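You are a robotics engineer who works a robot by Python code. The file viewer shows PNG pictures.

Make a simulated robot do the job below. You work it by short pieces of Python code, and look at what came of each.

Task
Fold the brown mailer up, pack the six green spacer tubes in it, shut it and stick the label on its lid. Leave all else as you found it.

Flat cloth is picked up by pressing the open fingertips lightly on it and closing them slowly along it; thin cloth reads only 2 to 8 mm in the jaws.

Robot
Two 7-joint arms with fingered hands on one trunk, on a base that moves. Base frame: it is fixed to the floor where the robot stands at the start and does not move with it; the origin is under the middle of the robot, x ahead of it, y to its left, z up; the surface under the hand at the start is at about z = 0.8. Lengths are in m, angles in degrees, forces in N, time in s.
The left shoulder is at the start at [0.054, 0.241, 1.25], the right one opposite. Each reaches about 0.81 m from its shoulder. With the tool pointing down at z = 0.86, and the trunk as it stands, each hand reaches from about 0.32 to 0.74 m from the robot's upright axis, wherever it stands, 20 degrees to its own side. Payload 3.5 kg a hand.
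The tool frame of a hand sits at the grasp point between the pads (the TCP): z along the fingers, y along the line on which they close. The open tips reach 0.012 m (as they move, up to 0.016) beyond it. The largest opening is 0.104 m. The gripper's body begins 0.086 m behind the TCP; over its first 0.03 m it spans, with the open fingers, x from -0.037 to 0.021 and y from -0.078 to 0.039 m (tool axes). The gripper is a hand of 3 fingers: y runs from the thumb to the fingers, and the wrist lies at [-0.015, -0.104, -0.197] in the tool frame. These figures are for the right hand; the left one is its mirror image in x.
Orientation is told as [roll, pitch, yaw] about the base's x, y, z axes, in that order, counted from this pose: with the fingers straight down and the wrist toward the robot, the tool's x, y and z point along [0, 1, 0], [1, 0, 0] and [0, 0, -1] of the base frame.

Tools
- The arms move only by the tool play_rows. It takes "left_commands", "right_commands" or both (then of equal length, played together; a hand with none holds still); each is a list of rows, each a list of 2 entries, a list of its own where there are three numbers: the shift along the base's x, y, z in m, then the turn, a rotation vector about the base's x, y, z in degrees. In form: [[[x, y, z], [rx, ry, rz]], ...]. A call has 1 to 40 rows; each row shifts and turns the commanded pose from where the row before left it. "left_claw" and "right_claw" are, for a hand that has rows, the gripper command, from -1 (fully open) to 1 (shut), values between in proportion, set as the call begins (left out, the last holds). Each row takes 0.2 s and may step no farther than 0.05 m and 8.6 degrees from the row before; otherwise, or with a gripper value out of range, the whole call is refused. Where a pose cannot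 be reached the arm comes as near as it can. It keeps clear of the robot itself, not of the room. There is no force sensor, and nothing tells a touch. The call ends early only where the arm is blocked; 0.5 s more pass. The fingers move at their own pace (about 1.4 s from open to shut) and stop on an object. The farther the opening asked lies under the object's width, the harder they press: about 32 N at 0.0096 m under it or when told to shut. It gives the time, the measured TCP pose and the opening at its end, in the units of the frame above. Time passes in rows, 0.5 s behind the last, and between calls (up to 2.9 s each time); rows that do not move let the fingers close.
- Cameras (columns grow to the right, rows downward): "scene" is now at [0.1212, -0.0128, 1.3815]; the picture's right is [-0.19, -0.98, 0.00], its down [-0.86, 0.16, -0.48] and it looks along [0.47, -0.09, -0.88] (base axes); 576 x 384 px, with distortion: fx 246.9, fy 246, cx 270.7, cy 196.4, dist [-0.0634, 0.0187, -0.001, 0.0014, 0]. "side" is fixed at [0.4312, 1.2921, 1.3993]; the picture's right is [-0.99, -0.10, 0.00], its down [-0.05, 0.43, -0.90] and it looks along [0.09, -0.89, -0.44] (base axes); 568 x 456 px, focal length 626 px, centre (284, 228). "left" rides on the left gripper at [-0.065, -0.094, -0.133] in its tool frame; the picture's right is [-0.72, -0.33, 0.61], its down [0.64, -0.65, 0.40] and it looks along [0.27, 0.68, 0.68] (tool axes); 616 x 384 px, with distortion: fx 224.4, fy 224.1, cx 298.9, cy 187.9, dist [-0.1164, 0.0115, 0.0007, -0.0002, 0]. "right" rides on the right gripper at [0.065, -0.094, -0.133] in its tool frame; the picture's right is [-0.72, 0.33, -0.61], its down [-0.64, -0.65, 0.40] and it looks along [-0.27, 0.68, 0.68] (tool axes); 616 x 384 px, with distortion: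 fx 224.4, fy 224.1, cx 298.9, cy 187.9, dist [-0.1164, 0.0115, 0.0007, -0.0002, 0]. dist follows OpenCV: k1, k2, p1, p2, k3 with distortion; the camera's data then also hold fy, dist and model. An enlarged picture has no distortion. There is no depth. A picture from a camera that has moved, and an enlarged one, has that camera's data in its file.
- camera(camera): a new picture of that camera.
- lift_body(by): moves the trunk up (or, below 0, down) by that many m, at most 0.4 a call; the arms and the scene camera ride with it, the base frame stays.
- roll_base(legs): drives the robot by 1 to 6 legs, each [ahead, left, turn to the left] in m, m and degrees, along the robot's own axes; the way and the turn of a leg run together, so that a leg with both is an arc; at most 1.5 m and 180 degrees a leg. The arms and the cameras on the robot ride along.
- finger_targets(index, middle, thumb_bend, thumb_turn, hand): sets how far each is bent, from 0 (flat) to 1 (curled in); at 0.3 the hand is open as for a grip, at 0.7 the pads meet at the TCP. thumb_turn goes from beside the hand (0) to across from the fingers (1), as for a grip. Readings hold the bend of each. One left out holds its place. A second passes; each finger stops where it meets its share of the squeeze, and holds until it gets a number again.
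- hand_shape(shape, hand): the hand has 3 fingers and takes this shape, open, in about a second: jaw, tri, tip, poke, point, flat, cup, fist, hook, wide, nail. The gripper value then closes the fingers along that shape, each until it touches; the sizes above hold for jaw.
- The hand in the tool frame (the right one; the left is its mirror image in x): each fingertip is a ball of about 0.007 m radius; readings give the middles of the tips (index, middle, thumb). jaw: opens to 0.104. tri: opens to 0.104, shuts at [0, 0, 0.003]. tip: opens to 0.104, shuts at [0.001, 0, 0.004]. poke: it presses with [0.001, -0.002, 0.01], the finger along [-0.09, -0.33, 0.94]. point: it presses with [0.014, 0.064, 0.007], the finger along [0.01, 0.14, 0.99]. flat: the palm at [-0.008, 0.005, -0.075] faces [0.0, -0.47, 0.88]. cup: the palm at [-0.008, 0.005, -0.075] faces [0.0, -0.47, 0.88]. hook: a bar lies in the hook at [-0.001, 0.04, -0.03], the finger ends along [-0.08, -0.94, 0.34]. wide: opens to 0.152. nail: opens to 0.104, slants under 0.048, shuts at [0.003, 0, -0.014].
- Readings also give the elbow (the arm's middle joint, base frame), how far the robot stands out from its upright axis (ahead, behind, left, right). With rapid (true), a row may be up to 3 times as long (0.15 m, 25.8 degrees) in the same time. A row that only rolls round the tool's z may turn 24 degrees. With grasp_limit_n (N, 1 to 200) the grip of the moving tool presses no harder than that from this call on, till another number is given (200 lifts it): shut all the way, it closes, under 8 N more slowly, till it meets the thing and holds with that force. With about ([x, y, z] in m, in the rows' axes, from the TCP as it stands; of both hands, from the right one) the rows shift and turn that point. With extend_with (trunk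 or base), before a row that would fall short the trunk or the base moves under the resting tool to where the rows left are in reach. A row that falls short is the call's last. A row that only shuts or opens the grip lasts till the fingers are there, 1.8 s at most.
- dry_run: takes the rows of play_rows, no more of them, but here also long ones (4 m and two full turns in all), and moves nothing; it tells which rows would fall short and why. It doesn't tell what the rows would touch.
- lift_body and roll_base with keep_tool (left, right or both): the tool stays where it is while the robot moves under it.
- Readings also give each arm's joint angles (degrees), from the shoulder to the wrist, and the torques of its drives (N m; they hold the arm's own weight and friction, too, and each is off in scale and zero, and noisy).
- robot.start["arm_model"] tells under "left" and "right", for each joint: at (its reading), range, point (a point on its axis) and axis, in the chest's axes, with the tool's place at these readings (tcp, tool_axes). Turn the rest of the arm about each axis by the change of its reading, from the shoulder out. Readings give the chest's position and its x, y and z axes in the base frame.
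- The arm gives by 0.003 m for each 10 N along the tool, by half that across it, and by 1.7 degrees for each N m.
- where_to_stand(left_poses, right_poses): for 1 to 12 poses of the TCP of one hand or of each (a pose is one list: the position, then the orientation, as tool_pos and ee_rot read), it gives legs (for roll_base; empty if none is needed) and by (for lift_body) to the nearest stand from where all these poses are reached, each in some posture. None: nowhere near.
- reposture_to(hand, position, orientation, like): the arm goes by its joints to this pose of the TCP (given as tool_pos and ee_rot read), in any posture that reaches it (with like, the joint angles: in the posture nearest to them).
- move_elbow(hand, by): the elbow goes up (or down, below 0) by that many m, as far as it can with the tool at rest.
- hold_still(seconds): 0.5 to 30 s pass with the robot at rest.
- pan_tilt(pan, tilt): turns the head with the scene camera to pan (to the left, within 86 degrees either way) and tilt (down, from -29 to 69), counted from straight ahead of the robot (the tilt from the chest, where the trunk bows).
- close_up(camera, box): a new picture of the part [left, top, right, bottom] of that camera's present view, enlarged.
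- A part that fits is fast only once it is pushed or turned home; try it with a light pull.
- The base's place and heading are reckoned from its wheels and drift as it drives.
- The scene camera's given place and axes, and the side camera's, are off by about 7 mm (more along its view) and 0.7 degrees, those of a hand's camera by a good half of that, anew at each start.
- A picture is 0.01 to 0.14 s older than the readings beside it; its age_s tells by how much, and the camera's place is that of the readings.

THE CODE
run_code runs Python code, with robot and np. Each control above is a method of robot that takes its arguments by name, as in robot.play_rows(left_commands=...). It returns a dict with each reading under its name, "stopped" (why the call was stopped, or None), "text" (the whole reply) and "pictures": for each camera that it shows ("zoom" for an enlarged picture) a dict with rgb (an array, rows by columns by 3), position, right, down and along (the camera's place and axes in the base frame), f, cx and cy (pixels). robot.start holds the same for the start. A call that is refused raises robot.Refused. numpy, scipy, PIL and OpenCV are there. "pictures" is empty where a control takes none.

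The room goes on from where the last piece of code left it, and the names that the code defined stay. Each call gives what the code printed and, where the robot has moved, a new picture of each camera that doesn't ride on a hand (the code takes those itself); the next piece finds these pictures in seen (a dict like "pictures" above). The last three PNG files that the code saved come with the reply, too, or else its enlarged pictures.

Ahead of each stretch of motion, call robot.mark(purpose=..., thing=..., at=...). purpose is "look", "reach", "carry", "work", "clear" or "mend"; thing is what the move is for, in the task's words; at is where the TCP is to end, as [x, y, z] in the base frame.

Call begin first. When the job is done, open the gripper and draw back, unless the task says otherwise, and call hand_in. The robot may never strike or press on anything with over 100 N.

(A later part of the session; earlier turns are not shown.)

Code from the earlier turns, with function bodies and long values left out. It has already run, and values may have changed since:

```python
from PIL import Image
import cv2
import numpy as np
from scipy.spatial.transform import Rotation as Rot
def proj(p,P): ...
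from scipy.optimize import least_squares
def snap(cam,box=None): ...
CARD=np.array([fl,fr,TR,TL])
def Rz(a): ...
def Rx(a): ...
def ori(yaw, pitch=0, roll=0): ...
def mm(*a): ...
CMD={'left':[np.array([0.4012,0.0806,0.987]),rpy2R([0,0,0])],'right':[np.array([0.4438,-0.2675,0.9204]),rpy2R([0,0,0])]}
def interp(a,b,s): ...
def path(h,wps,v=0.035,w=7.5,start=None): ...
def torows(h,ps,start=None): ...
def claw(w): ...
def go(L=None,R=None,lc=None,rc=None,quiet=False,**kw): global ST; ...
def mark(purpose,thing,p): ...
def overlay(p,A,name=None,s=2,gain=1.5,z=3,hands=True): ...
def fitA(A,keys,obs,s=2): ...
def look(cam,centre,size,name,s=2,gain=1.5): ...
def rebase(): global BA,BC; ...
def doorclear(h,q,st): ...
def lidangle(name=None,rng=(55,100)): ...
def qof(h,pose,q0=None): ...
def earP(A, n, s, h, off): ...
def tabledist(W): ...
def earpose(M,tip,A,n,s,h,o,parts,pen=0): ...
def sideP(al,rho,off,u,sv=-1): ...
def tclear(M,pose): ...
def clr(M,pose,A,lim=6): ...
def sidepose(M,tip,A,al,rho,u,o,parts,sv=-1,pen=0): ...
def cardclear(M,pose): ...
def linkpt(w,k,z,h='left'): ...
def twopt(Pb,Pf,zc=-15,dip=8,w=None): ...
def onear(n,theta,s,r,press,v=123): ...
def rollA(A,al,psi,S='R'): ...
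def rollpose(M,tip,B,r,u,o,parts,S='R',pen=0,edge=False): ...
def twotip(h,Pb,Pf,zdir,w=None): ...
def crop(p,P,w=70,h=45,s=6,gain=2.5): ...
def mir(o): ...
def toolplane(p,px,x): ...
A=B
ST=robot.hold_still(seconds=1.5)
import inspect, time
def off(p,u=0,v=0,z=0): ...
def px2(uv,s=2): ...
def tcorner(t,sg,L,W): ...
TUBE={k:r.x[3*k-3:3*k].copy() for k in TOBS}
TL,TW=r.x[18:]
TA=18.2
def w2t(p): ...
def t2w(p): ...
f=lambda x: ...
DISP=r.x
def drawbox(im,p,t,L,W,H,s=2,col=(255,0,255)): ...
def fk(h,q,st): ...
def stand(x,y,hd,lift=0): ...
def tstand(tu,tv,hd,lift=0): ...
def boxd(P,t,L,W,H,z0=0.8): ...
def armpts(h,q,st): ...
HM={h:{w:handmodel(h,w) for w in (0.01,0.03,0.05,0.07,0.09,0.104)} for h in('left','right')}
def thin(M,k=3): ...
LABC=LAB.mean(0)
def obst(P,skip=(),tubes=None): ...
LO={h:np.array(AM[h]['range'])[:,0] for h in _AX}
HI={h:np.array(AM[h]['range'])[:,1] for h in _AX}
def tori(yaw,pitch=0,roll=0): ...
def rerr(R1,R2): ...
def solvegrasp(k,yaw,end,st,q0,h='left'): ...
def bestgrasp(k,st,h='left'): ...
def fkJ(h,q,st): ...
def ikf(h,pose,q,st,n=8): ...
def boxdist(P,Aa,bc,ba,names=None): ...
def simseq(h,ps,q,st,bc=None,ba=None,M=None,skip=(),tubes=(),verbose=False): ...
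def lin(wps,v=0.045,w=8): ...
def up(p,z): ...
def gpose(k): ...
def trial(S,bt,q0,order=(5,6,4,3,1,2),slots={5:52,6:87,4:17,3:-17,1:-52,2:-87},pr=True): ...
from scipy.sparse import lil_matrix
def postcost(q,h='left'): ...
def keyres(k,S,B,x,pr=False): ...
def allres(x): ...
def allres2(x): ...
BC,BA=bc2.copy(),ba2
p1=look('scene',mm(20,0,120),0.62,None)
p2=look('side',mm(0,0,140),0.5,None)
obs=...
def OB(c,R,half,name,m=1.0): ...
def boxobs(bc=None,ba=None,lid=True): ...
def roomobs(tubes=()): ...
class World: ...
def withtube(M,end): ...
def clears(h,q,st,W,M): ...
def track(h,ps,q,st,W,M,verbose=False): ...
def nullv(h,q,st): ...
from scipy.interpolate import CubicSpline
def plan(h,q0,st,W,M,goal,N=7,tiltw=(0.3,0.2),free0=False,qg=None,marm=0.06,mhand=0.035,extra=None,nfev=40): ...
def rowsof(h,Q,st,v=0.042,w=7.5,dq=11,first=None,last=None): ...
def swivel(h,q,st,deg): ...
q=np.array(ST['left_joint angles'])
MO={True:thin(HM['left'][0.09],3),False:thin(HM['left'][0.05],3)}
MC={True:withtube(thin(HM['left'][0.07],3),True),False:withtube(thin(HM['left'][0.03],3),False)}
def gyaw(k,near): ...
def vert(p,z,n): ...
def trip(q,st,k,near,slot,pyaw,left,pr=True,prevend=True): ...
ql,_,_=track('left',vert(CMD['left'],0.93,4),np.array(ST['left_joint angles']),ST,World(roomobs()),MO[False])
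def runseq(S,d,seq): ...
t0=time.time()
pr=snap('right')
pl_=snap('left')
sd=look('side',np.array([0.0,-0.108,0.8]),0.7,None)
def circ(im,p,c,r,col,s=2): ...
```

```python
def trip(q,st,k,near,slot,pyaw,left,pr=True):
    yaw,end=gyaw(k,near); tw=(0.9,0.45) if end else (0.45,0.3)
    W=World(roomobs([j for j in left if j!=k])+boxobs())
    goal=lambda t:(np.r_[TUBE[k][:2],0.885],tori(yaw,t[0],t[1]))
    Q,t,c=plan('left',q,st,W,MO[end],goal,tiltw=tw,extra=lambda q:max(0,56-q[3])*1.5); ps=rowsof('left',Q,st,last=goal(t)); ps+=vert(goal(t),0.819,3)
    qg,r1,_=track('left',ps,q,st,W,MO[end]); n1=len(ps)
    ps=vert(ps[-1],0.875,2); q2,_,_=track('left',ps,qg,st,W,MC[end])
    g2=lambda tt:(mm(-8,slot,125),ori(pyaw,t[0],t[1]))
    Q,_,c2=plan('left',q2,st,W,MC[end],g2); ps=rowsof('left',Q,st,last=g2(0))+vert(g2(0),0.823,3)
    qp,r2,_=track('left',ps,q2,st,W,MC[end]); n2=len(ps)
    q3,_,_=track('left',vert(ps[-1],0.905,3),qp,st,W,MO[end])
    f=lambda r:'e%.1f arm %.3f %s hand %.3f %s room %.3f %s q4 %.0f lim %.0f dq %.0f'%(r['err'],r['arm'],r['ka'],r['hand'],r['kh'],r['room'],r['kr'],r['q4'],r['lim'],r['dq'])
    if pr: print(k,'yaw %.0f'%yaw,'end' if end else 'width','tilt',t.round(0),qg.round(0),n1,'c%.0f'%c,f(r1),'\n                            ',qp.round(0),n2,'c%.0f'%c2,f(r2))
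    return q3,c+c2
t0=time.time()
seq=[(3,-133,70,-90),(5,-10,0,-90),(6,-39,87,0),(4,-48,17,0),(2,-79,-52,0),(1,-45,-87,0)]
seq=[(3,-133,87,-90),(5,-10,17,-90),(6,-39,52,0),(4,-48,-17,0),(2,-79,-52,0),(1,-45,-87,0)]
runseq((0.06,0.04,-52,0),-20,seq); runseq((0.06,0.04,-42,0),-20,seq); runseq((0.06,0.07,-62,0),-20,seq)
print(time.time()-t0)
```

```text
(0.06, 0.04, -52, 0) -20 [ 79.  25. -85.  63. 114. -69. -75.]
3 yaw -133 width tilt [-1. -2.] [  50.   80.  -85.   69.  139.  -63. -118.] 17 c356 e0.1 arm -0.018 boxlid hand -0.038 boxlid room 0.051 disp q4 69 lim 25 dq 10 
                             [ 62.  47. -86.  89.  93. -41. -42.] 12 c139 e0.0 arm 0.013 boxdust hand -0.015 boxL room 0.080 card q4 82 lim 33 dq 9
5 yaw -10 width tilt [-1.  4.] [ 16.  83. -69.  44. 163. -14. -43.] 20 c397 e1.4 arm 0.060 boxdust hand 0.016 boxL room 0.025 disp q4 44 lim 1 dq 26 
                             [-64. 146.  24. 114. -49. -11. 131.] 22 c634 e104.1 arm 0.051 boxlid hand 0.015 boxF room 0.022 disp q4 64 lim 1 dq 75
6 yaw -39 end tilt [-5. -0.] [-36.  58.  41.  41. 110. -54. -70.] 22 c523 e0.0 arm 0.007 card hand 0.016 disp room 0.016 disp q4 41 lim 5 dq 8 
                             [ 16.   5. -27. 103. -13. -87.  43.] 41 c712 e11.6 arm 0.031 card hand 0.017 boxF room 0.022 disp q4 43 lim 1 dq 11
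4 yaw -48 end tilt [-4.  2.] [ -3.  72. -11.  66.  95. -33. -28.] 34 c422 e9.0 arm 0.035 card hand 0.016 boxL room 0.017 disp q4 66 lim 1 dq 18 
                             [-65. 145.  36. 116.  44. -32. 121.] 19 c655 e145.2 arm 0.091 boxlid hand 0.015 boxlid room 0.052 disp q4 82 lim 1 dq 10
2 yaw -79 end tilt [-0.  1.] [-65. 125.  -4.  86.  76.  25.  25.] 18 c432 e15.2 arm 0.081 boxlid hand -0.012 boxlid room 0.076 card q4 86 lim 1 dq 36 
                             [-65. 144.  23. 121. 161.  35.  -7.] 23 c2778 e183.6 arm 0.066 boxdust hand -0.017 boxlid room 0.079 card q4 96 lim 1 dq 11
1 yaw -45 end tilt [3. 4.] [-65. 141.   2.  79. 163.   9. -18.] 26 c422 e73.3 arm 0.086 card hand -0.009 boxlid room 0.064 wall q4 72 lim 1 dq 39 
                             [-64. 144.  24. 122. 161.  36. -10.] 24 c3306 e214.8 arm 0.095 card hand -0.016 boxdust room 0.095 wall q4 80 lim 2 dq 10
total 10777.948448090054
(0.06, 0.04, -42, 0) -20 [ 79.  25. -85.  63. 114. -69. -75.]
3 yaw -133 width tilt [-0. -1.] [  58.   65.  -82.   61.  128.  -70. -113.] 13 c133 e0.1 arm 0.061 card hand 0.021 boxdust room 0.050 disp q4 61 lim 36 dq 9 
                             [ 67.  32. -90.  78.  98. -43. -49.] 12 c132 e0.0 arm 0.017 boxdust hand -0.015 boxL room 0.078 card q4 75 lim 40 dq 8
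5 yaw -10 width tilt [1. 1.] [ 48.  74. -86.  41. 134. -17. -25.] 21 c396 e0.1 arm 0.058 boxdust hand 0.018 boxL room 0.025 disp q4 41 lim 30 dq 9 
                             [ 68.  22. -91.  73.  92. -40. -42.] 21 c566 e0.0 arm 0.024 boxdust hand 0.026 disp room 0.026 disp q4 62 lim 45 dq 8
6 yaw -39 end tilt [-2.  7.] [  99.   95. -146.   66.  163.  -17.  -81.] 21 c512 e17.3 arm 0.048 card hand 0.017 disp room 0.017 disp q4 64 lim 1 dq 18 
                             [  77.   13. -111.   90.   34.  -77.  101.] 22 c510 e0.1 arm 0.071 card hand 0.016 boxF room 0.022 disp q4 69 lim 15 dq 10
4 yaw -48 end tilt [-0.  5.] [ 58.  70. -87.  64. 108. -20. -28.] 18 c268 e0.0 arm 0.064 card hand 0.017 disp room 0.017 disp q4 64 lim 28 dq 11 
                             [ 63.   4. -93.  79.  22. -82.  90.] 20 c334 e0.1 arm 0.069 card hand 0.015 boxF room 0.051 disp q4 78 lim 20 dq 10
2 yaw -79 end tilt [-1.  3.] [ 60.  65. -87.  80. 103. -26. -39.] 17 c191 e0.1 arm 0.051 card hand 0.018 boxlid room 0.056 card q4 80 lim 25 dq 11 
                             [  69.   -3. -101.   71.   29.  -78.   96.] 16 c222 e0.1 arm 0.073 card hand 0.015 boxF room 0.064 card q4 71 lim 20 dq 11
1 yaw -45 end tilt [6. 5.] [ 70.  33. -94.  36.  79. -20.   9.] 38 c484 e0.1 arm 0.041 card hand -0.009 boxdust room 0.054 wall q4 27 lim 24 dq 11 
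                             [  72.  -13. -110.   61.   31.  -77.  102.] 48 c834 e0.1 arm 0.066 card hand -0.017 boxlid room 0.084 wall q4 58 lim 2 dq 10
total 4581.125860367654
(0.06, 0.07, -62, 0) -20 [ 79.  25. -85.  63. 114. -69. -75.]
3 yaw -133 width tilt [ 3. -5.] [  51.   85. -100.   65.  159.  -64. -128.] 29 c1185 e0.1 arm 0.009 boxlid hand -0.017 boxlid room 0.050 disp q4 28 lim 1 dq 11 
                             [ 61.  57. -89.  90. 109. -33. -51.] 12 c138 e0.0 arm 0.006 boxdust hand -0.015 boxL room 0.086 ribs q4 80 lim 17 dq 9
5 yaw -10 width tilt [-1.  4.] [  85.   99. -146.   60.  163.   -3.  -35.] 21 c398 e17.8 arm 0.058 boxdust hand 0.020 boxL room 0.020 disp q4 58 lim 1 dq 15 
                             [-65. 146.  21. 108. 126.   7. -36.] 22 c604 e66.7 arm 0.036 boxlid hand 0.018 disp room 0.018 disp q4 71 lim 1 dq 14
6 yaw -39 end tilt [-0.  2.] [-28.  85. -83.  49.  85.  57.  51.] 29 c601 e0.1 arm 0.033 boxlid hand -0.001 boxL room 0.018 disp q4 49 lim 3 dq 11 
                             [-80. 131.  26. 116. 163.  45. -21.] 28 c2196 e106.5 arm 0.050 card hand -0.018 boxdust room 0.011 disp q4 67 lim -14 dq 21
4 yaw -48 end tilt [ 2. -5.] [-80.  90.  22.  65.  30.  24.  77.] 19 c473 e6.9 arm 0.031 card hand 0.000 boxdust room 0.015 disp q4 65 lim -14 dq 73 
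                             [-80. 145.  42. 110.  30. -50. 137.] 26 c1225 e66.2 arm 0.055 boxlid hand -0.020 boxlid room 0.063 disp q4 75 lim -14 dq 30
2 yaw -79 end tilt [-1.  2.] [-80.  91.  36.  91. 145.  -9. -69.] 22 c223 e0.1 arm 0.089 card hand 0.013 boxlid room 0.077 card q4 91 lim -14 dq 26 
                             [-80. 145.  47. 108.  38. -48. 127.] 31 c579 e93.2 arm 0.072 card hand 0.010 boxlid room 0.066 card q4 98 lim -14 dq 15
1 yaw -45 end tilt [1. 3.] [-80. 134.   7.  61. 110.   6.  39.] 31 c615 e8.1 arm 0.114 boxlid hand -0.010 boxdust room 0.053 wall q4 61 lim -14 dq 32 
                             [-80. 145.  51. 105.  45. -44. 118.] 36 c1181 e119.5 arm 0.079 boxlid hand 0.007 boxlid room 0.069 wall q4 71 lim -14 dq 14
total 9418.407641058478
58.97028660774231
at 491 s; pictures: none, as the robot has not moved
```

```python
def keyq(h,pose,st,qseed):
    q=np.array(qseed,float); a=fk(h,q,st)[:2]
    for s_ in np.linspace(0,1,12): q,_=ikf(h,interp(a,pose,s_),q,st,15)
    return q
SEED={1:[70,33,-94,45,79,-25,9],2:[60,65,-87,80,103,-26,-39],3:[58,65,-82,61,128,-70,-113],4:[58,70,-87,64,108,-20,-28],5:[55,70,-86,55,134,-25,-25],6:[55,75,-86,62,125,-25,-50],-90:[67,30,-90,78,98,-43,-49],0:[66,8,-93,80,25,-80,92]}
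_plan=plan
def plan(h,q0,st,W,M,goal,N=7,tiltw=(0.3,0.2),free0=False,qg=None,marm=0.06,mhand=0.035,extra=None,nfev=40,via=None,zmin=0.885,q2max=78):
    q0=np.array(q0,float)
    K=np.array([q0]+([] if via is None else list(via))+[qg]); c=np.r_[0,np.cumsum(np.linalg.norm(np.diff(K,axis=0),axis=1)+1e-6)]
    x0=np.r_[np.array([np.interp(np.linspace(0,c[-1],N+1)[1:],c,K[:,j]) for j in range(7)]).T.ravel(),0,0]; p00=fk(h,q0,st)[0]; mh_=np.where(W.isbox,0.75,1)*mhand; ma_=np.where(W.isbox,0.6,1)*marm
    def f(x):
        Q=np.r_[[q0],x[:-2].reshape(N,7)]; t=x[-2:]; o=[]; pp_=p00
        for i in range(1,N+1):
            q=Q[i]; p,R,ca,ch=clears(h,q,st,W,M); d=q-Q[i-1]; qm=(q+Q[i-1])/2; _,_,ca2,ch2=clears(h,qm,st,W,M)
            mh=mh_*(0.6 if i in(1,N) else 1)
            o.append(np.r_[d*0.12,(p-pp_)*110,nullv(h,qm,st)@d*(0.0 if free0 else 2),np.maximum(0,ma_-np.minimum(ca,ca2))*400,np.maximum(0,mh-np.minimum(ch,ch2))*500,max(0,zmin-p[2])*500,
                max(0,30-q[3])*.5,max(0,q[1]-q2max)*.4,np.maximum(0,LO[h]+15-q)*.6,np.maximum(0,q-HI[h]+15)*.6]); pp_=p
        g=goal(t); e,tr=rerr(R,g[1]); o.append(np.r_[(p-g[0])*2000,e*6,tr*50,t*np.array(tiltw),extra(q) if extra else 0])
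        return o
    o=f(x0); n=len(o[0]); Sp=lil_matrix((n*N+len(o[-1]),len(x0)),dtype=int)
    for i in range(N): Sp[n*i:n*i+n,max(0,7*i-7):7*i+7]=1
    Sp[n*N:,-9:]=1; Sp=Sp.tocsc()
    from scipy.optimize._numdiff import approx_derivative, group_columns
    gr=group_columns(Sp); F=lambda x:np.concatenate(f(x))
    s=least_squares(F,x0,jac=lambda x:approx_derivative(F,x,method='2-point',abs_step=1e-3,sparsity=(Sp,gr)).toarray(),max_nfev=nfev,ftol=3e-4)
    return np.r_[[q0],s.x[:-2].reshape(N,7)],s.x[-2:],s.cost
fmt=lambda r:'e%.1f arm %.3f %s hand %.3f %s room %.3f %s q4 %.0f lim %.0f dq %.0f'%(r['err'],r['arm'],r['ka'],r['hand'],r['kh'],r['room'],r['kr'],r['q4'],r['lim'],r['dq'])
def viaq(st,qa,qb,P=(0.56,-0.05,0.98)):
    qm=(np.array(qa)+np.array(qb))/2; return keyq('left',(np.r_[t2w(P[:2]),P[2]],fk('left',qm,st)[1]),st,qm)
def trip(q,st,k,near,slot,pyaw,left,pr=True):
    yaw,end=gyaw(k,near); tw=(0.9,0.45) if end else (0.45,0.3)
    W=World(roomobs([j for j in left if j!=k])+boxobs())
    goal=lambda t:(np.r_[TUBE[k][:2],0.885],tori(yaw,t[0],t[1])); qg=keyq('left',goal([0,0]),st,SEED[k])
    Q,t,c=plan('left',q,st,W,MO[end],goal,tiltw=tw,extra=lambda q:max(0,56-q[3])*1.5,qg=qg,via=[viaq(st,q,qg)]); ps=rowsof('left',Q,st,last=goal(t)); ps+=vert(goal(t),0.819,3)
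    qg,r1,_=track('left',ps,q,st,W,MO[end]); n1=len(ps)
    ps=vert(ps[-1],0.875,2); q2,_,_=track('left',ps,qg,st,W,MC[end])
    g2=lambda tt:(mm(-8,slot,125),ori(pyaw,t[0],t[1])); qp=keyq('left',g2(0),st,SEED[pyaw])
    Q,_,c2=plan('left',q2,st,W,MC[end],g2,qg=qp,via=[viaq(st,q2,qp)]); ps=rowsof('left',Q,st,last=g2(0))+vert(g2(0),0.823,3)
    qp,r2,_=track('left',ps,q2,st,W,MC[end]); n2=len(ps)
    q3,_,_=track('left',vert(ps[-1],0.905,3),qp,st,W,MO[end])
    if pr: print(k,'yaw %.0f'%yaw,'end' if end else 'width','tilt',t.round(0),qg.round(0),n1,'c%.0f'%c,fmt(r1),'\n                            ',qp.round(0),n2,'c%.0f'%c2,fmt(r2))
    return q3,c+c2
def runseq2(d,seq):
    q=swivel('left',ql,ST,d); left=[1,2,3,4,5,6]; tot=0; print(d,q.round(0))
    for s in seq:
        if len(s)==5: st=tstand(*s[1:]); print(s); continue
        k,near,slot,pyaw=s; q,c=trip(q,st,k,near,slot,pyaw,left); left.remove(k); tot+=c
    print('total',tot)
t0=time.time()
runseq2(-15,[('S',0.06,0.13,-40,0),(3,-133,52,-90),(5,-10,-17,-90),(6,-39,87,0),(4,-48,17,0),('S',0.06,-0.04,-40,0),(2,-79,-52,0),(1,-45,-87,0)])
runseq2(-15,[('S',0.06,0.07,-40,0),(3,-133,52,-90),(5,-10,-17,-90),(6,-39,87,0),(4,-48,17,0),(2,-79,-52,0),(1,-45,-87,0)])
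print(time.time()-t0)
```

```text
-15 [ 78.  25. -82.  63. 111. -70. -74.]
('S', 0.06, 0.13, -40, 0)
3 yaw -133 width tilt [-0. -1.] [  62.   50.  -78.   53.  120.  -71. -105.] 10 c70 e0.1 arm 0.043 card hand 0.043 T2 room 0.050 disp q4 53 lim 40 dq 5 
                             [ 69.  -0. -85.  35. 105. -51. -65.] 13 c150 e0.1 arm 0.016 boxdust hand 0.018 boxL room 0.081 card q4 35 lim 23 dq 10
5 yaw -10 width tilt [-3. -4.] [ 60.  67. -92.  44. 110. -22.   2.] 21 c442 e0.1 arm 0.048 boxlid hand 0.019 boxL room 0.027 disp q4 44 lim 37 dq 7 
                             [ 67. -15. -69.  19.  88. -52. -64.] 25 c592 e18.9 arm 0.012 boxlid hand 0.013 boxlid room 0.021 disp q4 11 lim 4 dq 11
6 yaw -39 end tilt [-2. -2.] [ 43.  85. -86.  63. 163. -23. -72.] 33 c943 e0.9 arm 0.019 boxlid hand -0.017 boxlid room 0.015 disp q4 8 lim 1 dq 13 
                             [ 71.   8. -99.  73.  33. -65.  91.] 21 c473 e0.0 arm 0.036 card hand 0.007 boxL room 0.024 disp q4 63 lim 18 dq 9
4 yaw -48 end tilt [-0.  3.] [ 65.  57. -88.  59.  91. -24.  -9.] 15 c217 e0.1 arm 0.059 card hand 0.017 disp room 0.017 disp q4 59 lim 41 dq 9 
                             [  71.  -11. -104.   52.   36.  -66.   88.] 17 c285 e0.0 arm 0.086 card hand 0.015 boxF room 0.053 disp q4 52 lim 12 dq 7
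('S', 0.06, -0.04, -40, 0)
2 yaw -79 end tilt [-1.  2.] [ 38.  70. -59.  79. 107. -35. -54.] 38 c898 e0.1 arm 0.032 card hand -0.018 boxlid room 0.078 card q4 74 lim 19 dq 11 
                             [ 57.  11. -90.  93.  16. -87.  91.] 18 c226 e0.1 arm 0.056 card hand 0.016 boxF room 0.076 card q4 88 lim 14 dq 11
1 yaw -45 end tilt [0. 3.] [ 61.  39. -66.  41.  74. -33.  -8.] 18 c302 e0.1 arm 0.025 card hand 0.017 boxlid room 0.053 wall q4 41 lim 17 dq 11 
                             [ 61.   3. -95.  86.  19. -88.  95.] 18 c332 e0.0 arm 0.057 card hand 0.009 boxR room 0.093 wall q4 65 lim 15 dq 11
total 4931.340893458744
-15 [ 78.  25. -82.  63. 111. -70. -74.]
('S', 0.06, 0.07, -40, 0)
3 yaw -133 width tilt [-0. -1.] [  59.   58.  -78.   57.  123.  -72. -109.] 11 c99 e0.1 arm 0.049 card hand 0.027 boxdust room 0.050 disp q4 57 lim 38 dq 5 
                             [ 67.  17. -87.  62.  98. -47. -52.] 13 c153 e0.1 arm 0.015 boxdust hand 0.018 boxL room 0.081 card q4 62 lim 40 dq 7
5 yaw -10 width tilt [-1.  2.] [ 57.  70. -93.  44. 114. -18.  -5.] 22 c452 e0.1 arm 0.045 boxlid hand 0.015 boxL room 0.024 disp q4 44 lim 42 dq 8 
                             [ 69.   5. -90.  54.  96. -44. -48.] 23 c546 e0.0 arm 0.024 boxlid hand 0.023 disp room 0.023 disp q4 54 lim 28 dq 7
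6 yaw -39 end tilt [-5. -2.] [ 27.  82. -70.  49. 163. -35. -76.] 23 c593 e0.0 arm 0.032 boxlid hand 0.014 disp room 0.014 disp q4 49 lim 1 dq 17 
                             [ 66.  19. -94.  88.  29. -71.  89.] 22 c481 e0.0 arm 0.013 card hand 0.007 boxL room 0.024 disp q4 48 lim 8 dq 10
4 yaw -48 end tilt [-0.  4.] [ 58.  64. -81.  61.  97. -24. -20.] 15 c222 e0.1 arm 0.055 card hand 0.017 disp room 0.017 disp q4 61 lim 34 dq 10 
                             [ 67.   3. -97.  75.  26. -77.  91.] 17 c290 e0.0 arm 0.053 card hand 0.015 boxF room 0.053 disp q4 75 lim 26 dq 8
2 yaw -79 end tilt [-1.  3.] [ 55.  57. -74.  75.  93. -33. -35.] 16 c162 e0.1 arm 0.034 card hand 0.022 boxlid room 0.071 card q4 75 lim 27 dq 10 
                             [  69.  -12. -101.   57.   32.  -71.   91.] 16 c214 e0.1 arm 0.064 card hand 0.015 boxF room 0.070 card q4 57 lim 11 dq 11
1 yaw -45 end tilt [11. 13.] [ 68.  24. -89.  31.  46. -20.  32.] 18 c367 e0.1 arm 0.017 card hand 0.019 boxlid room 0.057 wall q4 31 lim 24 dq 10 
                             [ 54. -21. -85.  45.  -2. -79.  82.] 21 c350 e23.4 arm 0.058 card hand 0.005 boxF room 0.081 wall q4 45 lim 2 dq 15
total 3927.9673346845693
32.351112604141235
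at 491 s; pictures: none, as the robot has not moved
```

```python
W=World(roomobs([1,2,3,4,5,6])+boxobs())
l0=CMD['left']; lup=(mm(-32,150,150),ori(-78))
psL=vert(l0,0.895,2)+path('left',[lup],start=up(l0,0.895),v=0.035)
q=np.array(ST['left_joint angles']); ql,r,_=track('left',psL,q,ST,W,MO[False]); print(ql.round(0),fmt(r),w2t(fk('left',ql,ST)[2][3]).round(3))
def legfor(tu,tv,hd,st=None):
    x,y,h0=(st or ST)['robot x, y, heading']; d=Rz(-h0)[:2,:2]@(t2w([tu,tv])-[x,y]); th=hd+TA-h0; a=np.radians(th)/2
    v=Rz(-th/2)[:2,:2]@d*(a/np.sin(a) if abs(a)>1e-6 else 1); return [round(float(v[0]),4),round(float(v[1]),4),round(float(th),2)]
def ride(leg,qL,qR,W,arc=True,st=None):
    x,y,h=(st or ST)['robot x, y, heading']; p=np.array([x,y]); h0=h; o={}
    for i in range(20):
        p=p+Rz(h+leg[2]/40 if arc else h0)[:2,:2]@np.array(leg[:2])/20; h+=leg[2]/20; s=stand(p[0],p[1],h,(st or ST)['chest position'][2]-1.252)
        for hh,qq in (('left',qL),('right',qR)):
            _,_,ca,ch=clears(hh,qq,s,W,thin(HM[hh][0.07]))
            for nm,c in (('arm',ca),('hand',ch)):
                if c.min()<o.get(hh+nm,(9,))[0]: o[hh+nm]=(round(float(c.min()),3),W.n[c.argmin()])
        o['door']=min(o.get('door',9),round(float(doorclear('right',qR,s)),3)); o['edge']=min(o.get('edge',9),round(0.255-w2t(p)[0],3))
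    return w2t(p).round(3),round(h-TA,1),o
leg=legfor(0.06,0.08,-42); print(leg)
for d in (0,-25):
    qq=swivel('left',ql,ST,d); print(d,qq.round(0),fk('left',qq,ST)[2][3].round(3))
    for arc in (True,False): print(ride(leg,qq,np.array(ST['right_joint angles']),W,arc))
runseq2(-25,[('S',0.06,0.08,-42,0),(3,-133,52,-90),(5,-10,-17,-90),(6,-39,87,0),(4,-48,17,0)])
runseq2(0,[('S',0.06,0.08,-42,0),(3,-133,52,-90),(5,-10,-17,-90),(6,-39,87,0),(4,-48,17,0)])
```

```text
[ 72.  33. -71.  77. 101. -70. -60.] e0.1 arm 0.053 boxdust hand 0.017 boxL room 0.136 card q4 54 lim 42 dq 10 [0.374 0.167 1.153]
[-0.0113, 0.2068, -23.6]
0 [ 72.  33. -71.  77. 101. -70. -60.] [0.303 0.275 1.153]
(array([0.06, 0.08]), -42.0, {'leftarm': (0.06, 'card'), 'lefthand': (0.046, 'boxlid'), 'rightarm': (0.277, 'boxdust'), 'righthand': (0.105, 'boxR'), 'door': 0.131, 'edge': np.float64(0.195)})
(array([0.021, 0.097]), -42.0, {'leftarm': (0.06, 'card'), 'lefthand': (0.064, 'boxL'), 'rightarm': (0.277, 'boxdust'), 'righthand': (0.107, 'boxR'), 'door': 0.131, 'edge': np.float64(0.234)})
-25 [ 82.  35. -88.  77. 113. -62. -63.] [0.312 0.281 1.191]
(array([0.06, 0.08]), -42.0, {'leftarm': (0.089, 'card'), 'lefthand': (0.046, 'boxlid'), 'rightarm': (0.277, 'boxdust'), 'righthand': (0.105, 'boxR'), 'door': 0.131, 'edge': np.float64(0.195)})
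(array([0.021, 0.097]), -42.0, {'leftarm': (0.089, 'card'), 'lefthand': (0.064, 'boxL'), 'rightarm': (0.277, 'boxdust'), 'righthand': (0.107, 'boxR'), 'door': 0.131, 'edge': np.float64(0.234)})
-25 [ 82.  35. -88.  77. 113. -62. -63.]
('S', 0.06, 0.08, -42, 0)
3 yaw -133 width tilt [-1. -1.] [  62.   61.  -85.   60.  128.  -68. -109.] 11 c90 e0.1 arm 0.061 card hand 0.043 T2 room 0.050 disp q4 60 lim 36 dq 5 
                             [ 70.  18. -93.  63. 103. -43. -51.] 13 c152 e0.1 arm 0.017 boxdust hand 0.018 boxL room 0.079 card q4 63 lim 40 dq 7
5 yaw -10 width tilt [-2.  3.] [  64.   72. -105.   47.  111.  -17.    3.] 22 c447 e0.1 arm 0.050 boxlid hand 0.019 boxL room 0.027 disp q4 47 lim 38 dq 8 
                             [ 71.   6. -95.  56.  96. -40. -44.] 22 c541 e0.0 arm 0.031 boxlid hand 0.023 disp room 0.023 disp q4 56 lim 29 dq 9
6 yaw -39 end tilt [-5. -2.] [  95.   90. -144.   63.  163.  -23.  -71.] 24 c603 e17.3 arm 0.037 boxlid hand 0.013 disp room 0.013 disp q4 61 lim 1 dq 33 
                             [  80.   17. -114.   88.   38.  -64.  103.] 25 c488 e0.1 arm 0.068 card hand 0.007 boxL room 0.025 disp q4 58 lim 17 dq 11
4 yaw -48 end tilt [-0.  5.] [  72.   66. -107.   65.  103.  -15.  -15.] 15 c224 e0.1 arm 0.076 card hand 0.017 disp room 0.017 disp q4 65 lim 36 dq 10 
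                             [  78.   -0. -113.   73.   39.  -72.  101.] 17 c289 e0.1 arm 0.097 card hand 0.015 boxF room 0.053 disp q4 73 lim 23 dq 8
total 2832.95101957484
0 [ 72.  33. -71.  77. 101. -70. -60.]
('S', 0.06, 0.08, -42, 0)
3 yaw -133 width tilt [-1. -1.] [  51.   59.  -66.   60.  117.  -73. -106.] 11 c90 e0.1 arm 0.041 card hand 0.043 T2 room 0.050 disp q4 60 lim 37 dq 5 
                             [ 64.  17. -80.  63.  92. -50. -50.] 14 c158 e0.1 arm 0.009 card hand 0.018 boxL room 0.083 card q4 63 lim 40 dq 9
5 yaw -10 width tilt [-3.  2.] [ 51.  72. -84.  45. 105. -22.   0.] 25 c447 e0.1 arm 0.039 boxlid hand 0.019 boxL room 0.025 disp q4 45 lim 43 dq 6 
                             [ 66.   5. -83.  53.  86. -48. -45.] 23 c545 e0.0 arm 0.026 boxlid hand 0.023 disp room 0.023 disp q4 53 lim 28 dq 7
6 yaw -39 end tilt [-6. -0.] [  6.  85. -51.  55. 162. -31. -75.] 24 c614 e3.2 arm 0.036 boxlid hand 0.013 disp room 0.013 disp q4 55 lim 1 dq 57 
                             [ 66.  19. -93.  87.  30. -73.  88.] 22 c490 e0.0 arm 0.012 card hand 0.008 boxL room 0.024 disp q4 49 lim 5 dq 10
4 yaw -48 end tilt [-0.  4.] [ 55.  66. -79.  63.  95. -23. -17.] 15 c222 e0.1 arm 0.058 card hand 0.017 disp room 0.017 disp q4 63 lim 31 dq 9 
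                             [ 67.   4. -96.  74.  26. -77.  91.] 17 c290 e0.0 arm 0.052 card hand 0.015 boxF room 0.053 disp q4 74 lim 26 dq 8
total 2856.3888363036313
at 491 s; pictures: none, as the robot has not moved
```

```python
SEED[6]=[55,72,-95,60,85,-40,70]
def trip(q,st,k,near,slot,pyaw,left,pr=True):
    yaw,end=gyaw(k,near); tw=(0.9,0.45) if end else (0.45,0.3)
    W=World(roomobs([j for j in left if j!=k])+boxobs())
    goal=lambda t:(np.r_[TUBE[k][:2],0.89],tori(yaw,t[0],t[1])); qg=keyq('left',goal([0,0]),st,SEED[k])
    Q,t,c=plan('left',q,st,W,MO[end],goal,tiltw=tw,extra=lambda q:max(0,56-q[3])*1.5,qg=qg,via=[viaq(st,q,qg)]); ps=rowsof('left',Q,st,last=goal(t)); ps+=vert(goal(t),0.819,3)
    qg,r1,_=track('left',ps,q,st,W,MO[end]); n1=len(ps)
    ps=vert(ps[-1],0.885,2); q2,_,_=track('left',ps,qg,st,W,MC[end])
    g2=lambda tt:(mm(slot[0],slot[1],125),ori(pyaw,t[0],t[1])); qp=keyq('left',g2(0),st,SEED[pyaw])
    Q,_,c2=plan('left',q2,st,W,MC[end],g2,qg=qp,via=[viaq(st,q2,qp)]); ps=rowsof('left',Q,st,last=g2(0))+vert(g2(0),0.823,3)
    qp,r2,_=track('left',ps,q2,st,W,MC[end]); n2=len(ps)
    q3,_,_=track('left',vert(ps[-1],0.905,3),qp,st,W,MO[end])
    if pr: print(k,'yaw %.0f'%yaw,'end' if end else 'width','tilt',t.round(0),qg.round(0),n1,'c%.0f'%c,fmt(r1),'\n                            ',qp.round(0),n2,'c%.0f'%c2,fmt(r2))
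    return q3,c+c2
runseq2(-25,[('S',0.06,0.07,-42,0),(3,-133,(-12,12),-90),(5,-10,(22,68),0),(6,51,(-28,68),0),(4,-48,(-8,-22),0),(2,-79,(-8,-56),0),('S',0.06,-0.03,-37,0),(1,-45,(-8,-88),0)])
runseq2(-30,[('S',0.06,0.03,-44,0),(3,-133,(-12,12),-90),(5,-10,(22,68),0),(6,51,(-28,68),0),(4,-48,(-8,-22),0),(2,-79,(-8,-56),0),(1,-45,(-8,-88),0)])
```

```text
-25 [ 82.  35. -88.  77. 113. -62. -63.]
('S', 0.06, 0.07, -42, 0)
3 yaw -133 width tilt [-1. -1.] [  61.   62.  -86.   61.  128.  -68. -110.] 11 c94 e0.1 arm 0.062 card hand 0.041 boxdust room 0.050 disp q4 61 lim 36 dq 5 
                             [ 71.  14. -94.  62. 101. -42. -47.] 14 c189 e0.0 arm 0.020 boxlid hand 0.024 boxlid room 0.082 card q4 62 lim 37 dq 6
5 yaw -10 width tilt [-3.  0.] [ 57.  71. -96.  40. 128. -21. -16.] 21 c490 e0.1 arm 0.030 boxlid hand 0.023 boxL room 0.028 disp q4 40 lim 36 dq 8 
                             [ 67.  16. -93.  81.  29. -71.  87.] 23 c513 e0.1 arm 0.019 card hand -0.000 boxlid room 0.031 disp q4 60 lim 30 dq 7
6 yaw 51 width tilt [ 1. 13.] [ 60.  78. -98.  70.  54. -64. 105.] 20 c456 e0.1 arm 0.057 card hand 0.013 boxlid room 0.025 disp q4 70 lim 15 dq 10 
                             [  71.    8. -105.   86.   28.  -87.   96.] 21 c439 e0.1 arm 0.049 card hand -0.001 boxF room 0.022 disp q4 81 lim 15 dq 10
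4 yaw -48 end tilt [-0.  4.] [ 60.  67. -87.  63. 101. -21. -20.] 15 c243 e0.0 arm 0.064 card hand 0.017 disp room 0.017 disp q4 63 lim 20 dq 9 
                             [ 68.  -3. -99.  68.  29. -76.  92.] 18 c329 e0.1 arm 0.086 card hand 0.015 boxF room 0.054 disp q4 68 lim 20 dq 8
2 yaw -79 end tilt [-1.  3.] [ 62.  61. -88.  77.  99. -27. -35.] 16 c187 e0.1 arm 0.051 card hand 0.017 boxlid room 0.066 card q4 77 lim 28 dq 11 
                             [  69.  -10. -100.   59.   31.  -73.   92.] 15 c212 e0.0 arm 0.079 card hand 0.015 boxF room 0.063 card q4 59 lim 13 dq 11
('S', 0.06, -0.03, -37, 0)
1 yaw -45 end tilt [4. 2.] [ 65.  34. -78.  35.  88. -26. -14.] 19 c786 e0.1 arm 0.030 card hand -0.016 boxlid room 0.053 wall q4 35 lim 25 dq 11 
                             [  65.   -2. -103.   82.   20.  -83.  101.] 19 c952 e0.0 arm 0.079 card hand -0.011 boxlid room 0.090 wall q4 62 lim 20 dq 10
total 4889.801011668873
-30 [ 84.  35. -91.  77. 116. -60. -64.]
('S', 0.06, 0.03, -44, 0)
3 yaw -133 width tilt [-1. -1.] [  62.   69.  -92.   63.  135.  -66. -116.] 13 c129 e0.1 arm 0.062 boxlid hand 0.022 boxlid room 0.050 disp q4 63 lim 29 dq 7 
                             [ 71.  25. -97.  77.  96. -38. -39.] 14 c192 e0.0 arm 0.020 boxlid hand 0.023 boxlid room 0.079 card q4 77 lim 37 dq 8
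5 yaw -10 width tilt [-2.  5.] [ 54.  75. -99.  40. 136. -18. -23.] 21 c500 e0.1 arm 0.031 boxlid hand 0.024 boxL room 0.027 disp q4 40 lim 28 dq 11 
                             [  75.   21. -106.   92.   32.  -74.   97.] 20 c513 e0.0 arm 0.063 card hand 0.000 boxlid room 0.037 disp q4 58 lim 31 dq 9
6 yaw 51 width tilt [ 1. 18.] [  72.   79. -119.   64.   62.  -58.   99.] 20 c468 e0.1 arm 0.071 card hand 0.013 boxlid room 0.025 disp q4 64 lim 15 dq 11 
                             [  78.   11. -116.   95.   35.  -90.  105.] 21 c443 e0.1 arm 0.098 card hand -0.001 boxF room 0.022 disp q4 73 lim 14 dq 10
4 yaw -48 end tilt [-1.  4.] [ 61.  74. -95.  64. 123. -18. -38.] 16 c252 e0.0 arm 0.070 boxlid hand 0.014 boxL room 0.017 disp q4 64 lim 19 dq 11 
                             [  77.    5. -112.   83.   37.  -76.  107.] 18 c337 e0.0 arm 0.092 boxlid hand 0.016 boxF room 0.054 disp q4 77 lim 28 dq 10
2 yaw -79 end tilt [-1.  3.] [ 67.  69. -99.  81. 114. -21. -46.] 17 c199 e0.0 arm 0.062 card hand 0.017 boxlid room 0.067 card q4 81 lim 32 dq 11 
                             [  70.    1. -103.   76.   30.  -79.  100.] 18 c216 e0.1 arm 0.090 card hand 0.015 boxF room 0.065 card q4 76 lim 24 dq 10
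1 yaw -45 end tilt [ 2. -0.] [ 67.  36. -82.  32.  92. -27. -11.] 18 c865 e0.1 arm 0.038 card hand -0.011 boxlid room 0.052 wall q4 32 lim 25 dq 11 
                             [  69.   -3. -103.   72.   27.  -77.  102.] 18 c327 e0.0 arm 0.088 card hand 0.011 boxR room 0.089 wall q4 61 lim 20 dq 10
total 4443.3598984315795
at 491 s; pictures: none, as the robot has not moved
```

```python
SEED[6]=[50,75,-86,60,0,22,100]
def viaq(st,qa,qb,P=(0.56,-0.01,0.98)):
    qm=(np.array(qa)+np.array(qb))/2; return keyq('left',(np.r_[t2w(P[:2]),P[2]],fk('left',qm,st)[1]),st,qm)
for d in (-20,-32):
  runseq2(d,[('S',0.06,0.04,-43,0),(3,-133,(-12,52),-90),(5,-10,(-12,-17),-90),(4,-48,(-8,17),0),(6,-39,(-8,86),0),(2,-79,(-8,-52),0),(1,-45,(-8,-86),0)])
```

```text
-20 [ 80.  35. -85.  77. 111. -63. -62.]
('S', 0.06, 0.04, -43, 0)
3 yaw -133 width tilt [-1. -1.] [  57.   66.  -83.   62.  129.  -69. -113.] 12 c117 e0.1 arm 0.064 card hand 0.025 boxdust room 0.050 disp q4 62 lim 35 dq 5 
                             [ 67.  28. -90.  77.  95. -43. -44.] 13 c152 e0.0 arm 0.019 boxdust hand 0.018 boxL room 0.080 card q4 77 lim 40 dq 8
5 yaw -10 width tilt [-1.  2.] [ 50.  74. -89.  40. 132. -19. -23.] 22 c445 e0.1 arm 0.050 boxlid hand 0.019 boxL room 0.028 disp q4 40 lim 32 dq 9 
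                             [ 68.  18. -91.  72.  85. -41. -35.] 23 c539 e0.0 arm 0.032 boxlid hand 0.024 boxF room 0.027 disp q4 56 lim 41 dq 9
4 yaw -48 end tilt [-0.  1.] [ 54.  70. -82.  60. 122. -23. -40.] 17 c299 e0.0 arm 0.037 boxlid hand 0.017 disp room 0.017 disp q4 60 lim 42 dq 8 
                             [ 66.  14. -97.  89.  23. -79.  97.] 17 c297 e0.0 arm 0.036 card hand 0.015 boxF room 0.054 disp q4 76 lim 24 dq 9
6 yaw -39 end tilt [-1. -2.] [ 35.  82. -99.  39.  24.  44.  79.] 30 c665 e0.1 arm 0.046 card hand 0.018 boxlid room 0.022 disp q4 39 lim 26 dq 11 
                             [ 65.  29. -97. 101.  21. -74.  98.] 26 c542 e0.1 arm 0.013 card hand 0.007 boxL room 0.024 disp q4 46 lim 28 dq 11
2 yaw -79 end tilt [-1.  3.] [ 55.  67. -81.  81. 100. -27. -38.] 17 c118 e0.1 arm 0.049 card hand 0.017 boxL room 0.071 card q4 81 lim 31 dq 11 
                             [  70.   -2. -102.   72.   31.  -78.   97.] 16 c214 e0.1 arm 0.079 card hand 0.015 boxF room 0.069 card q4 72 lim 21 dq 11
1 yaw -45 end tilt [4. 7.] [ 68.  34. -88.  37.  71. -24.  12.] 17 c299 e0.1 arm 0.040 card hand 0.016 boxlid room 0.054 wall q4 37 lim 30 dq 10 
                             [  68.  -12. -103.   60.   28.  -80.   96.] 19 c330 e0.0 arm 0.062 card hand 0.007 boxR room 0.091 wall q4 60 lim 11 dq 10
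total 4017.7384133327705
-32 [ 85.  35. -93.  77. 117. -59. -64.]
('S', 0.06, 0.04, -43, 0)
3 yaw -133 width tilt [-1. -1.] [  63.   67.  -92.   62.  134.  -67. -115.] 12 c116 e0.1 arm 0.070 card hand 0.026 boxdust room 0.050 disp q4 62 lim 30 dq 5 
                             [ 72.  28. -99.  77. 101. -38. -45.] 13 c152 e0.0 arm 0.020 boxdust hand 0.018 boxL room 0.079 card q4 77 lim 37 dq 8
5 yaw -10 width tilt [-2.  3.] [  56.   74. -101.   40.  138.  -18.  -24.] 21 c443 e0.1 arm 0.048 boxlid hand 0.020 boxL room 0.029 wall q4 40 lim 26 dq 11 
                             [  73.   17. -100.   73.   90.  -36.  -33.] 23 c538 e0.0 arm 0.034 boxlid hand 0.024 disp room 0.024 disp q4 56 lim 39 dq 9
4 yaw -48 end tilt [-0.  1.] [ 61.  71. -92.  60. 129. -21. -44.] 17 c299 e0.1 arm 0.037 boxlid hand 0.017 disp room 0.017 disp q4 60 lim 35 dq 8 
                             [  69.   13. -102.   89.   26.  -78.  101.] 17 c299 e0.0 arm 0.051 card hand 0.015 boxF room 0.054 disp q4 77 lim 27 dq 10
6 yaw -39 end tilt [-0. -2.] [  36.   82. -101.   39.   25.   45.   79.] 27 c656 e0.1 arm 0.046 card hand 0.015 boxL room 0.024 disp q4 39 lim 31 dq 11 
                             [ 65.  29. -98. 101.  21. -74.  98.] 26 c542 e0.1 arm 0.015 card hand 0.007 boxL room 0.024 disp q4 46 lim 28 dq 11
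2 yaw -79 end tilt [-1.  3.] [ 56.  67. -81.  81. 100. -27. -38.] 17 c118 e0.1 arm 0.050 card hand 0.017 boxL room 0.071 card q4 81 lim 31 dq 11 
                             [  70.   -2. -102.   72.   31.  -78.   97.] 16 c214 e0.1 arm 0.076 card hand 0.015 boxF room 0.068 card q4 72 lim 21 dq 11
1 yaw -45 end tilt [4. 7.] [ 68.  34. -88.  37.  72. -24.  11.] 18 c307 e0.1 arm 0.040 card hand 0.014 boxlid room 0.054 wall q4 37 lim 30 dq 10 
                             [  66.  -11. -100.   61.   24.  -80.   94.] 18 c322 e0.0 arm 0.067 card hand 0.007 boxR room 0.096 wall q4 61 lim 12 dq 11
total 4005.5016154928862
at 491 s; pictures: none, as the robot has not moved
```

```python
mark('clear','mailer',lup[0])
ps=[CMD['left']]*3+psL
print(robot.dry_run(left_commands=torows('left',ps))['text'][:100])
go(L=ps,lc=claw(0.055)); print(ql.round(0))
p1=look('scene',mm(20,0,120),0.62,None); overlay(p1,A,'a.png',gain=1.6)
p2=look('side',mm(0,0,140),0.5,None); overlay(p2,A,'b.png')
look('right',mm(0,120,20),0.2,'c.png',gain=3);
```

```text
every row is in reach
left fingertips at the last pose, as now bent (base frame): [[0.503, 0.004, 0.
left tcp(box) [-30.6 148.6 148.2] dev [ 1.4 -1.4 -1.8] rotdev [0. 0. 0.] w 0.055 jaw [0.49, 0.49, 0.49, 1.0]
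    tips(box) [[-29.9, 114.2, 144.5], [-12.8, 116.4, 144.0], [-38.1, 182.7, 144.3]] q [72.4, 32.9, -71.7, 75.8, 101.6, -69.9, -60.3]
[ 72.  33. -71.  77. 101. -70. -60.]
at 495 s; pictures: scene, side, a.png, b.png, c.png
```

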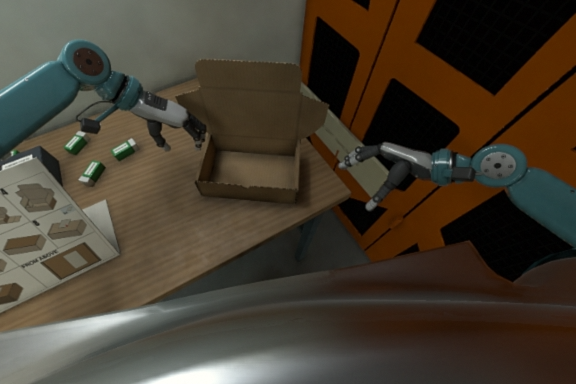

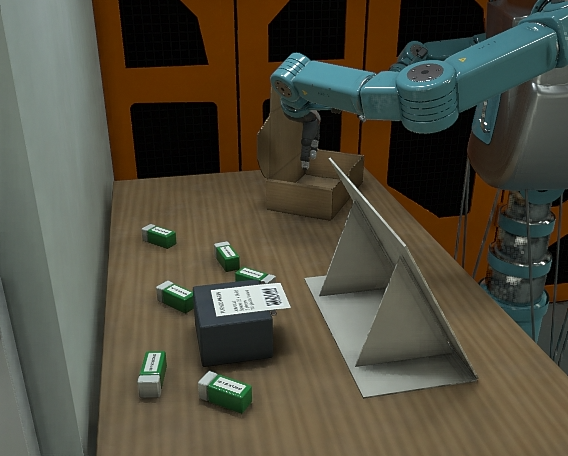

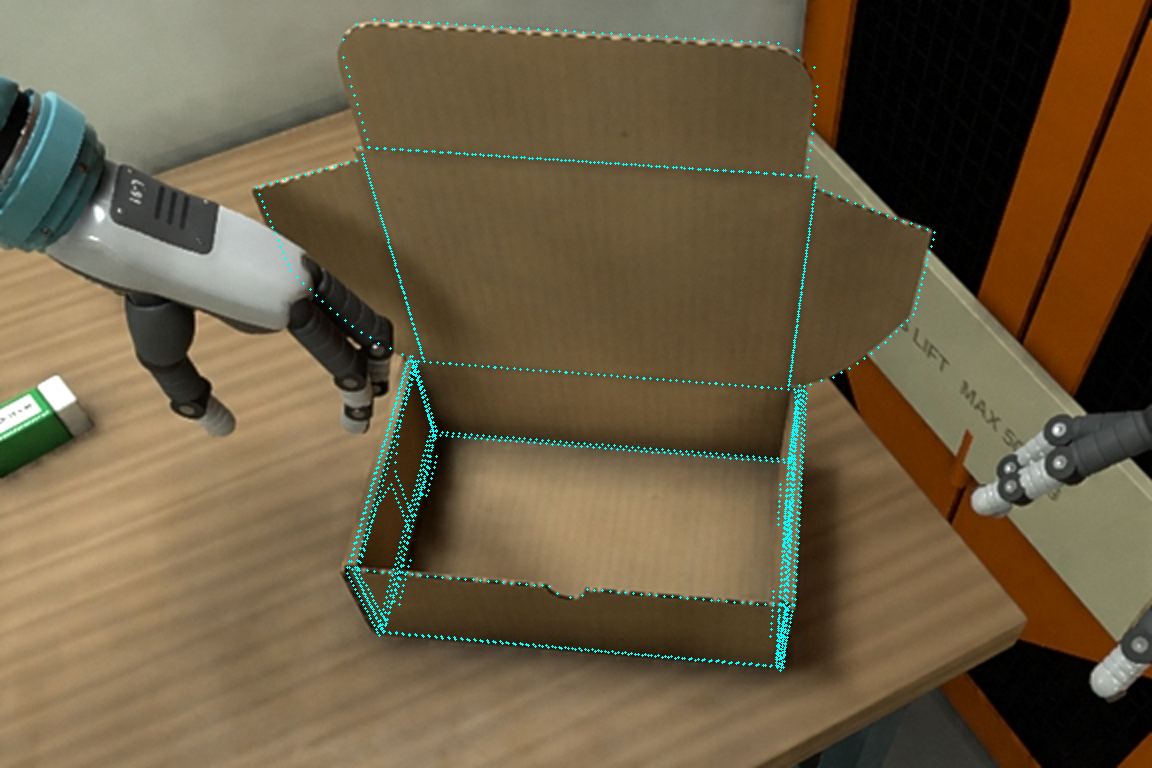

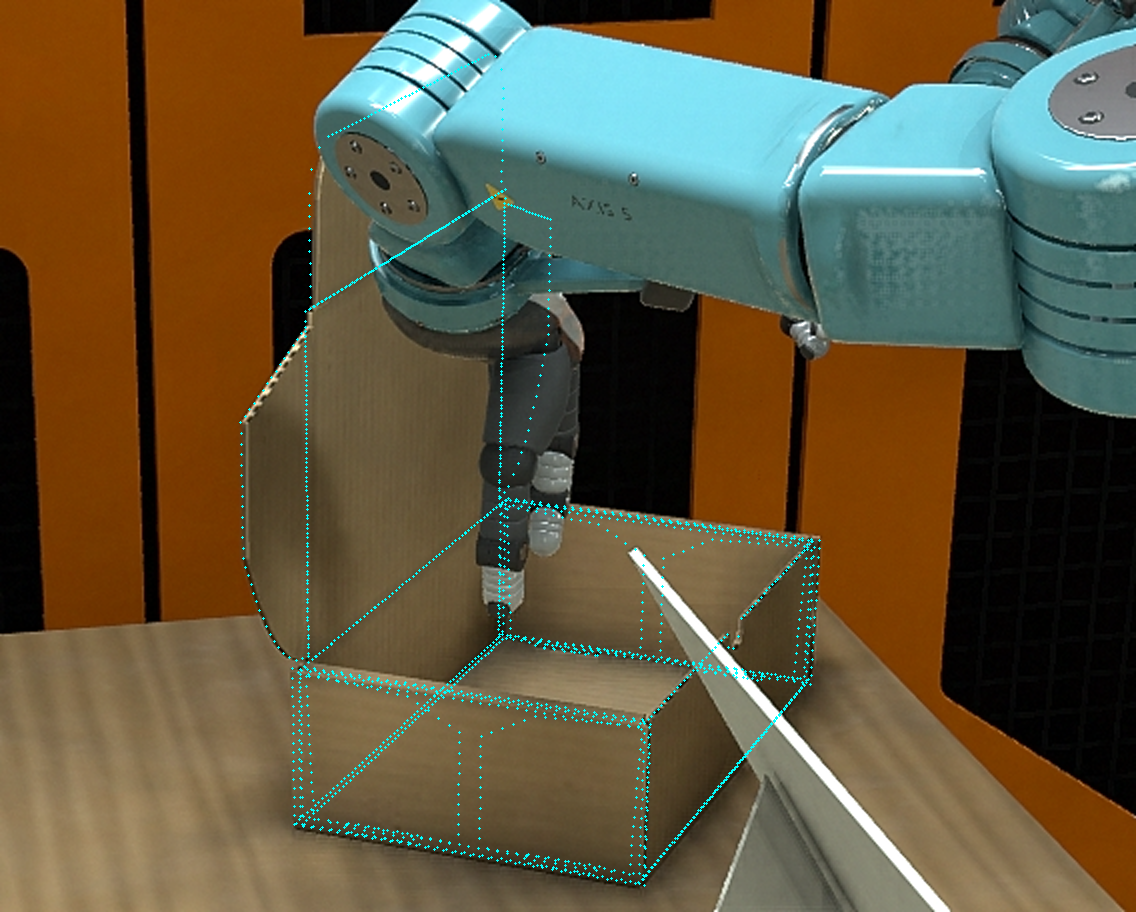

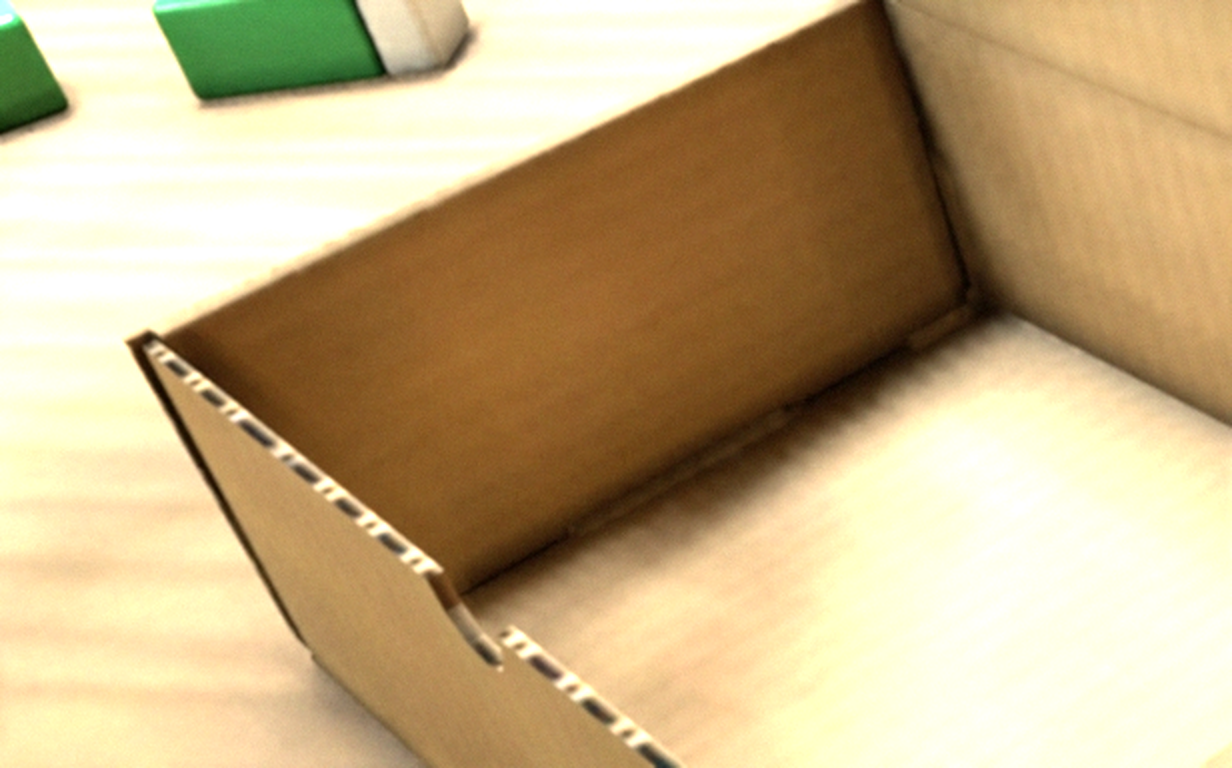

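```python
q1=look('right',mm(20,118,5),0.05,'a.png',gain=5)
print([((proj(q1,mm(26,117.5,z))+.5)*2).round(0) for z in (3,4,6)])
sc=look('scene',np.array([0.69,0.27,0.81]),0.45,None)
im=overlay(sc,None,gain=1.5)
for k in TUBE: drawbox(im,sc,TUBE[k],TL,TW,TW)
drawbox(im,sc,DISP,*DISP[3:]); Image.fromarray(im).save('b.png')
look('scene',CARD.mean(0)+[0,-0.06,-0.05],0.3,'c.png',gain=1.4);
```

```text
[array([669., 392.]), array([667., 388.]), array([664., 380.])]
at 495 s; pictures: a.png, b.png, c.png
```

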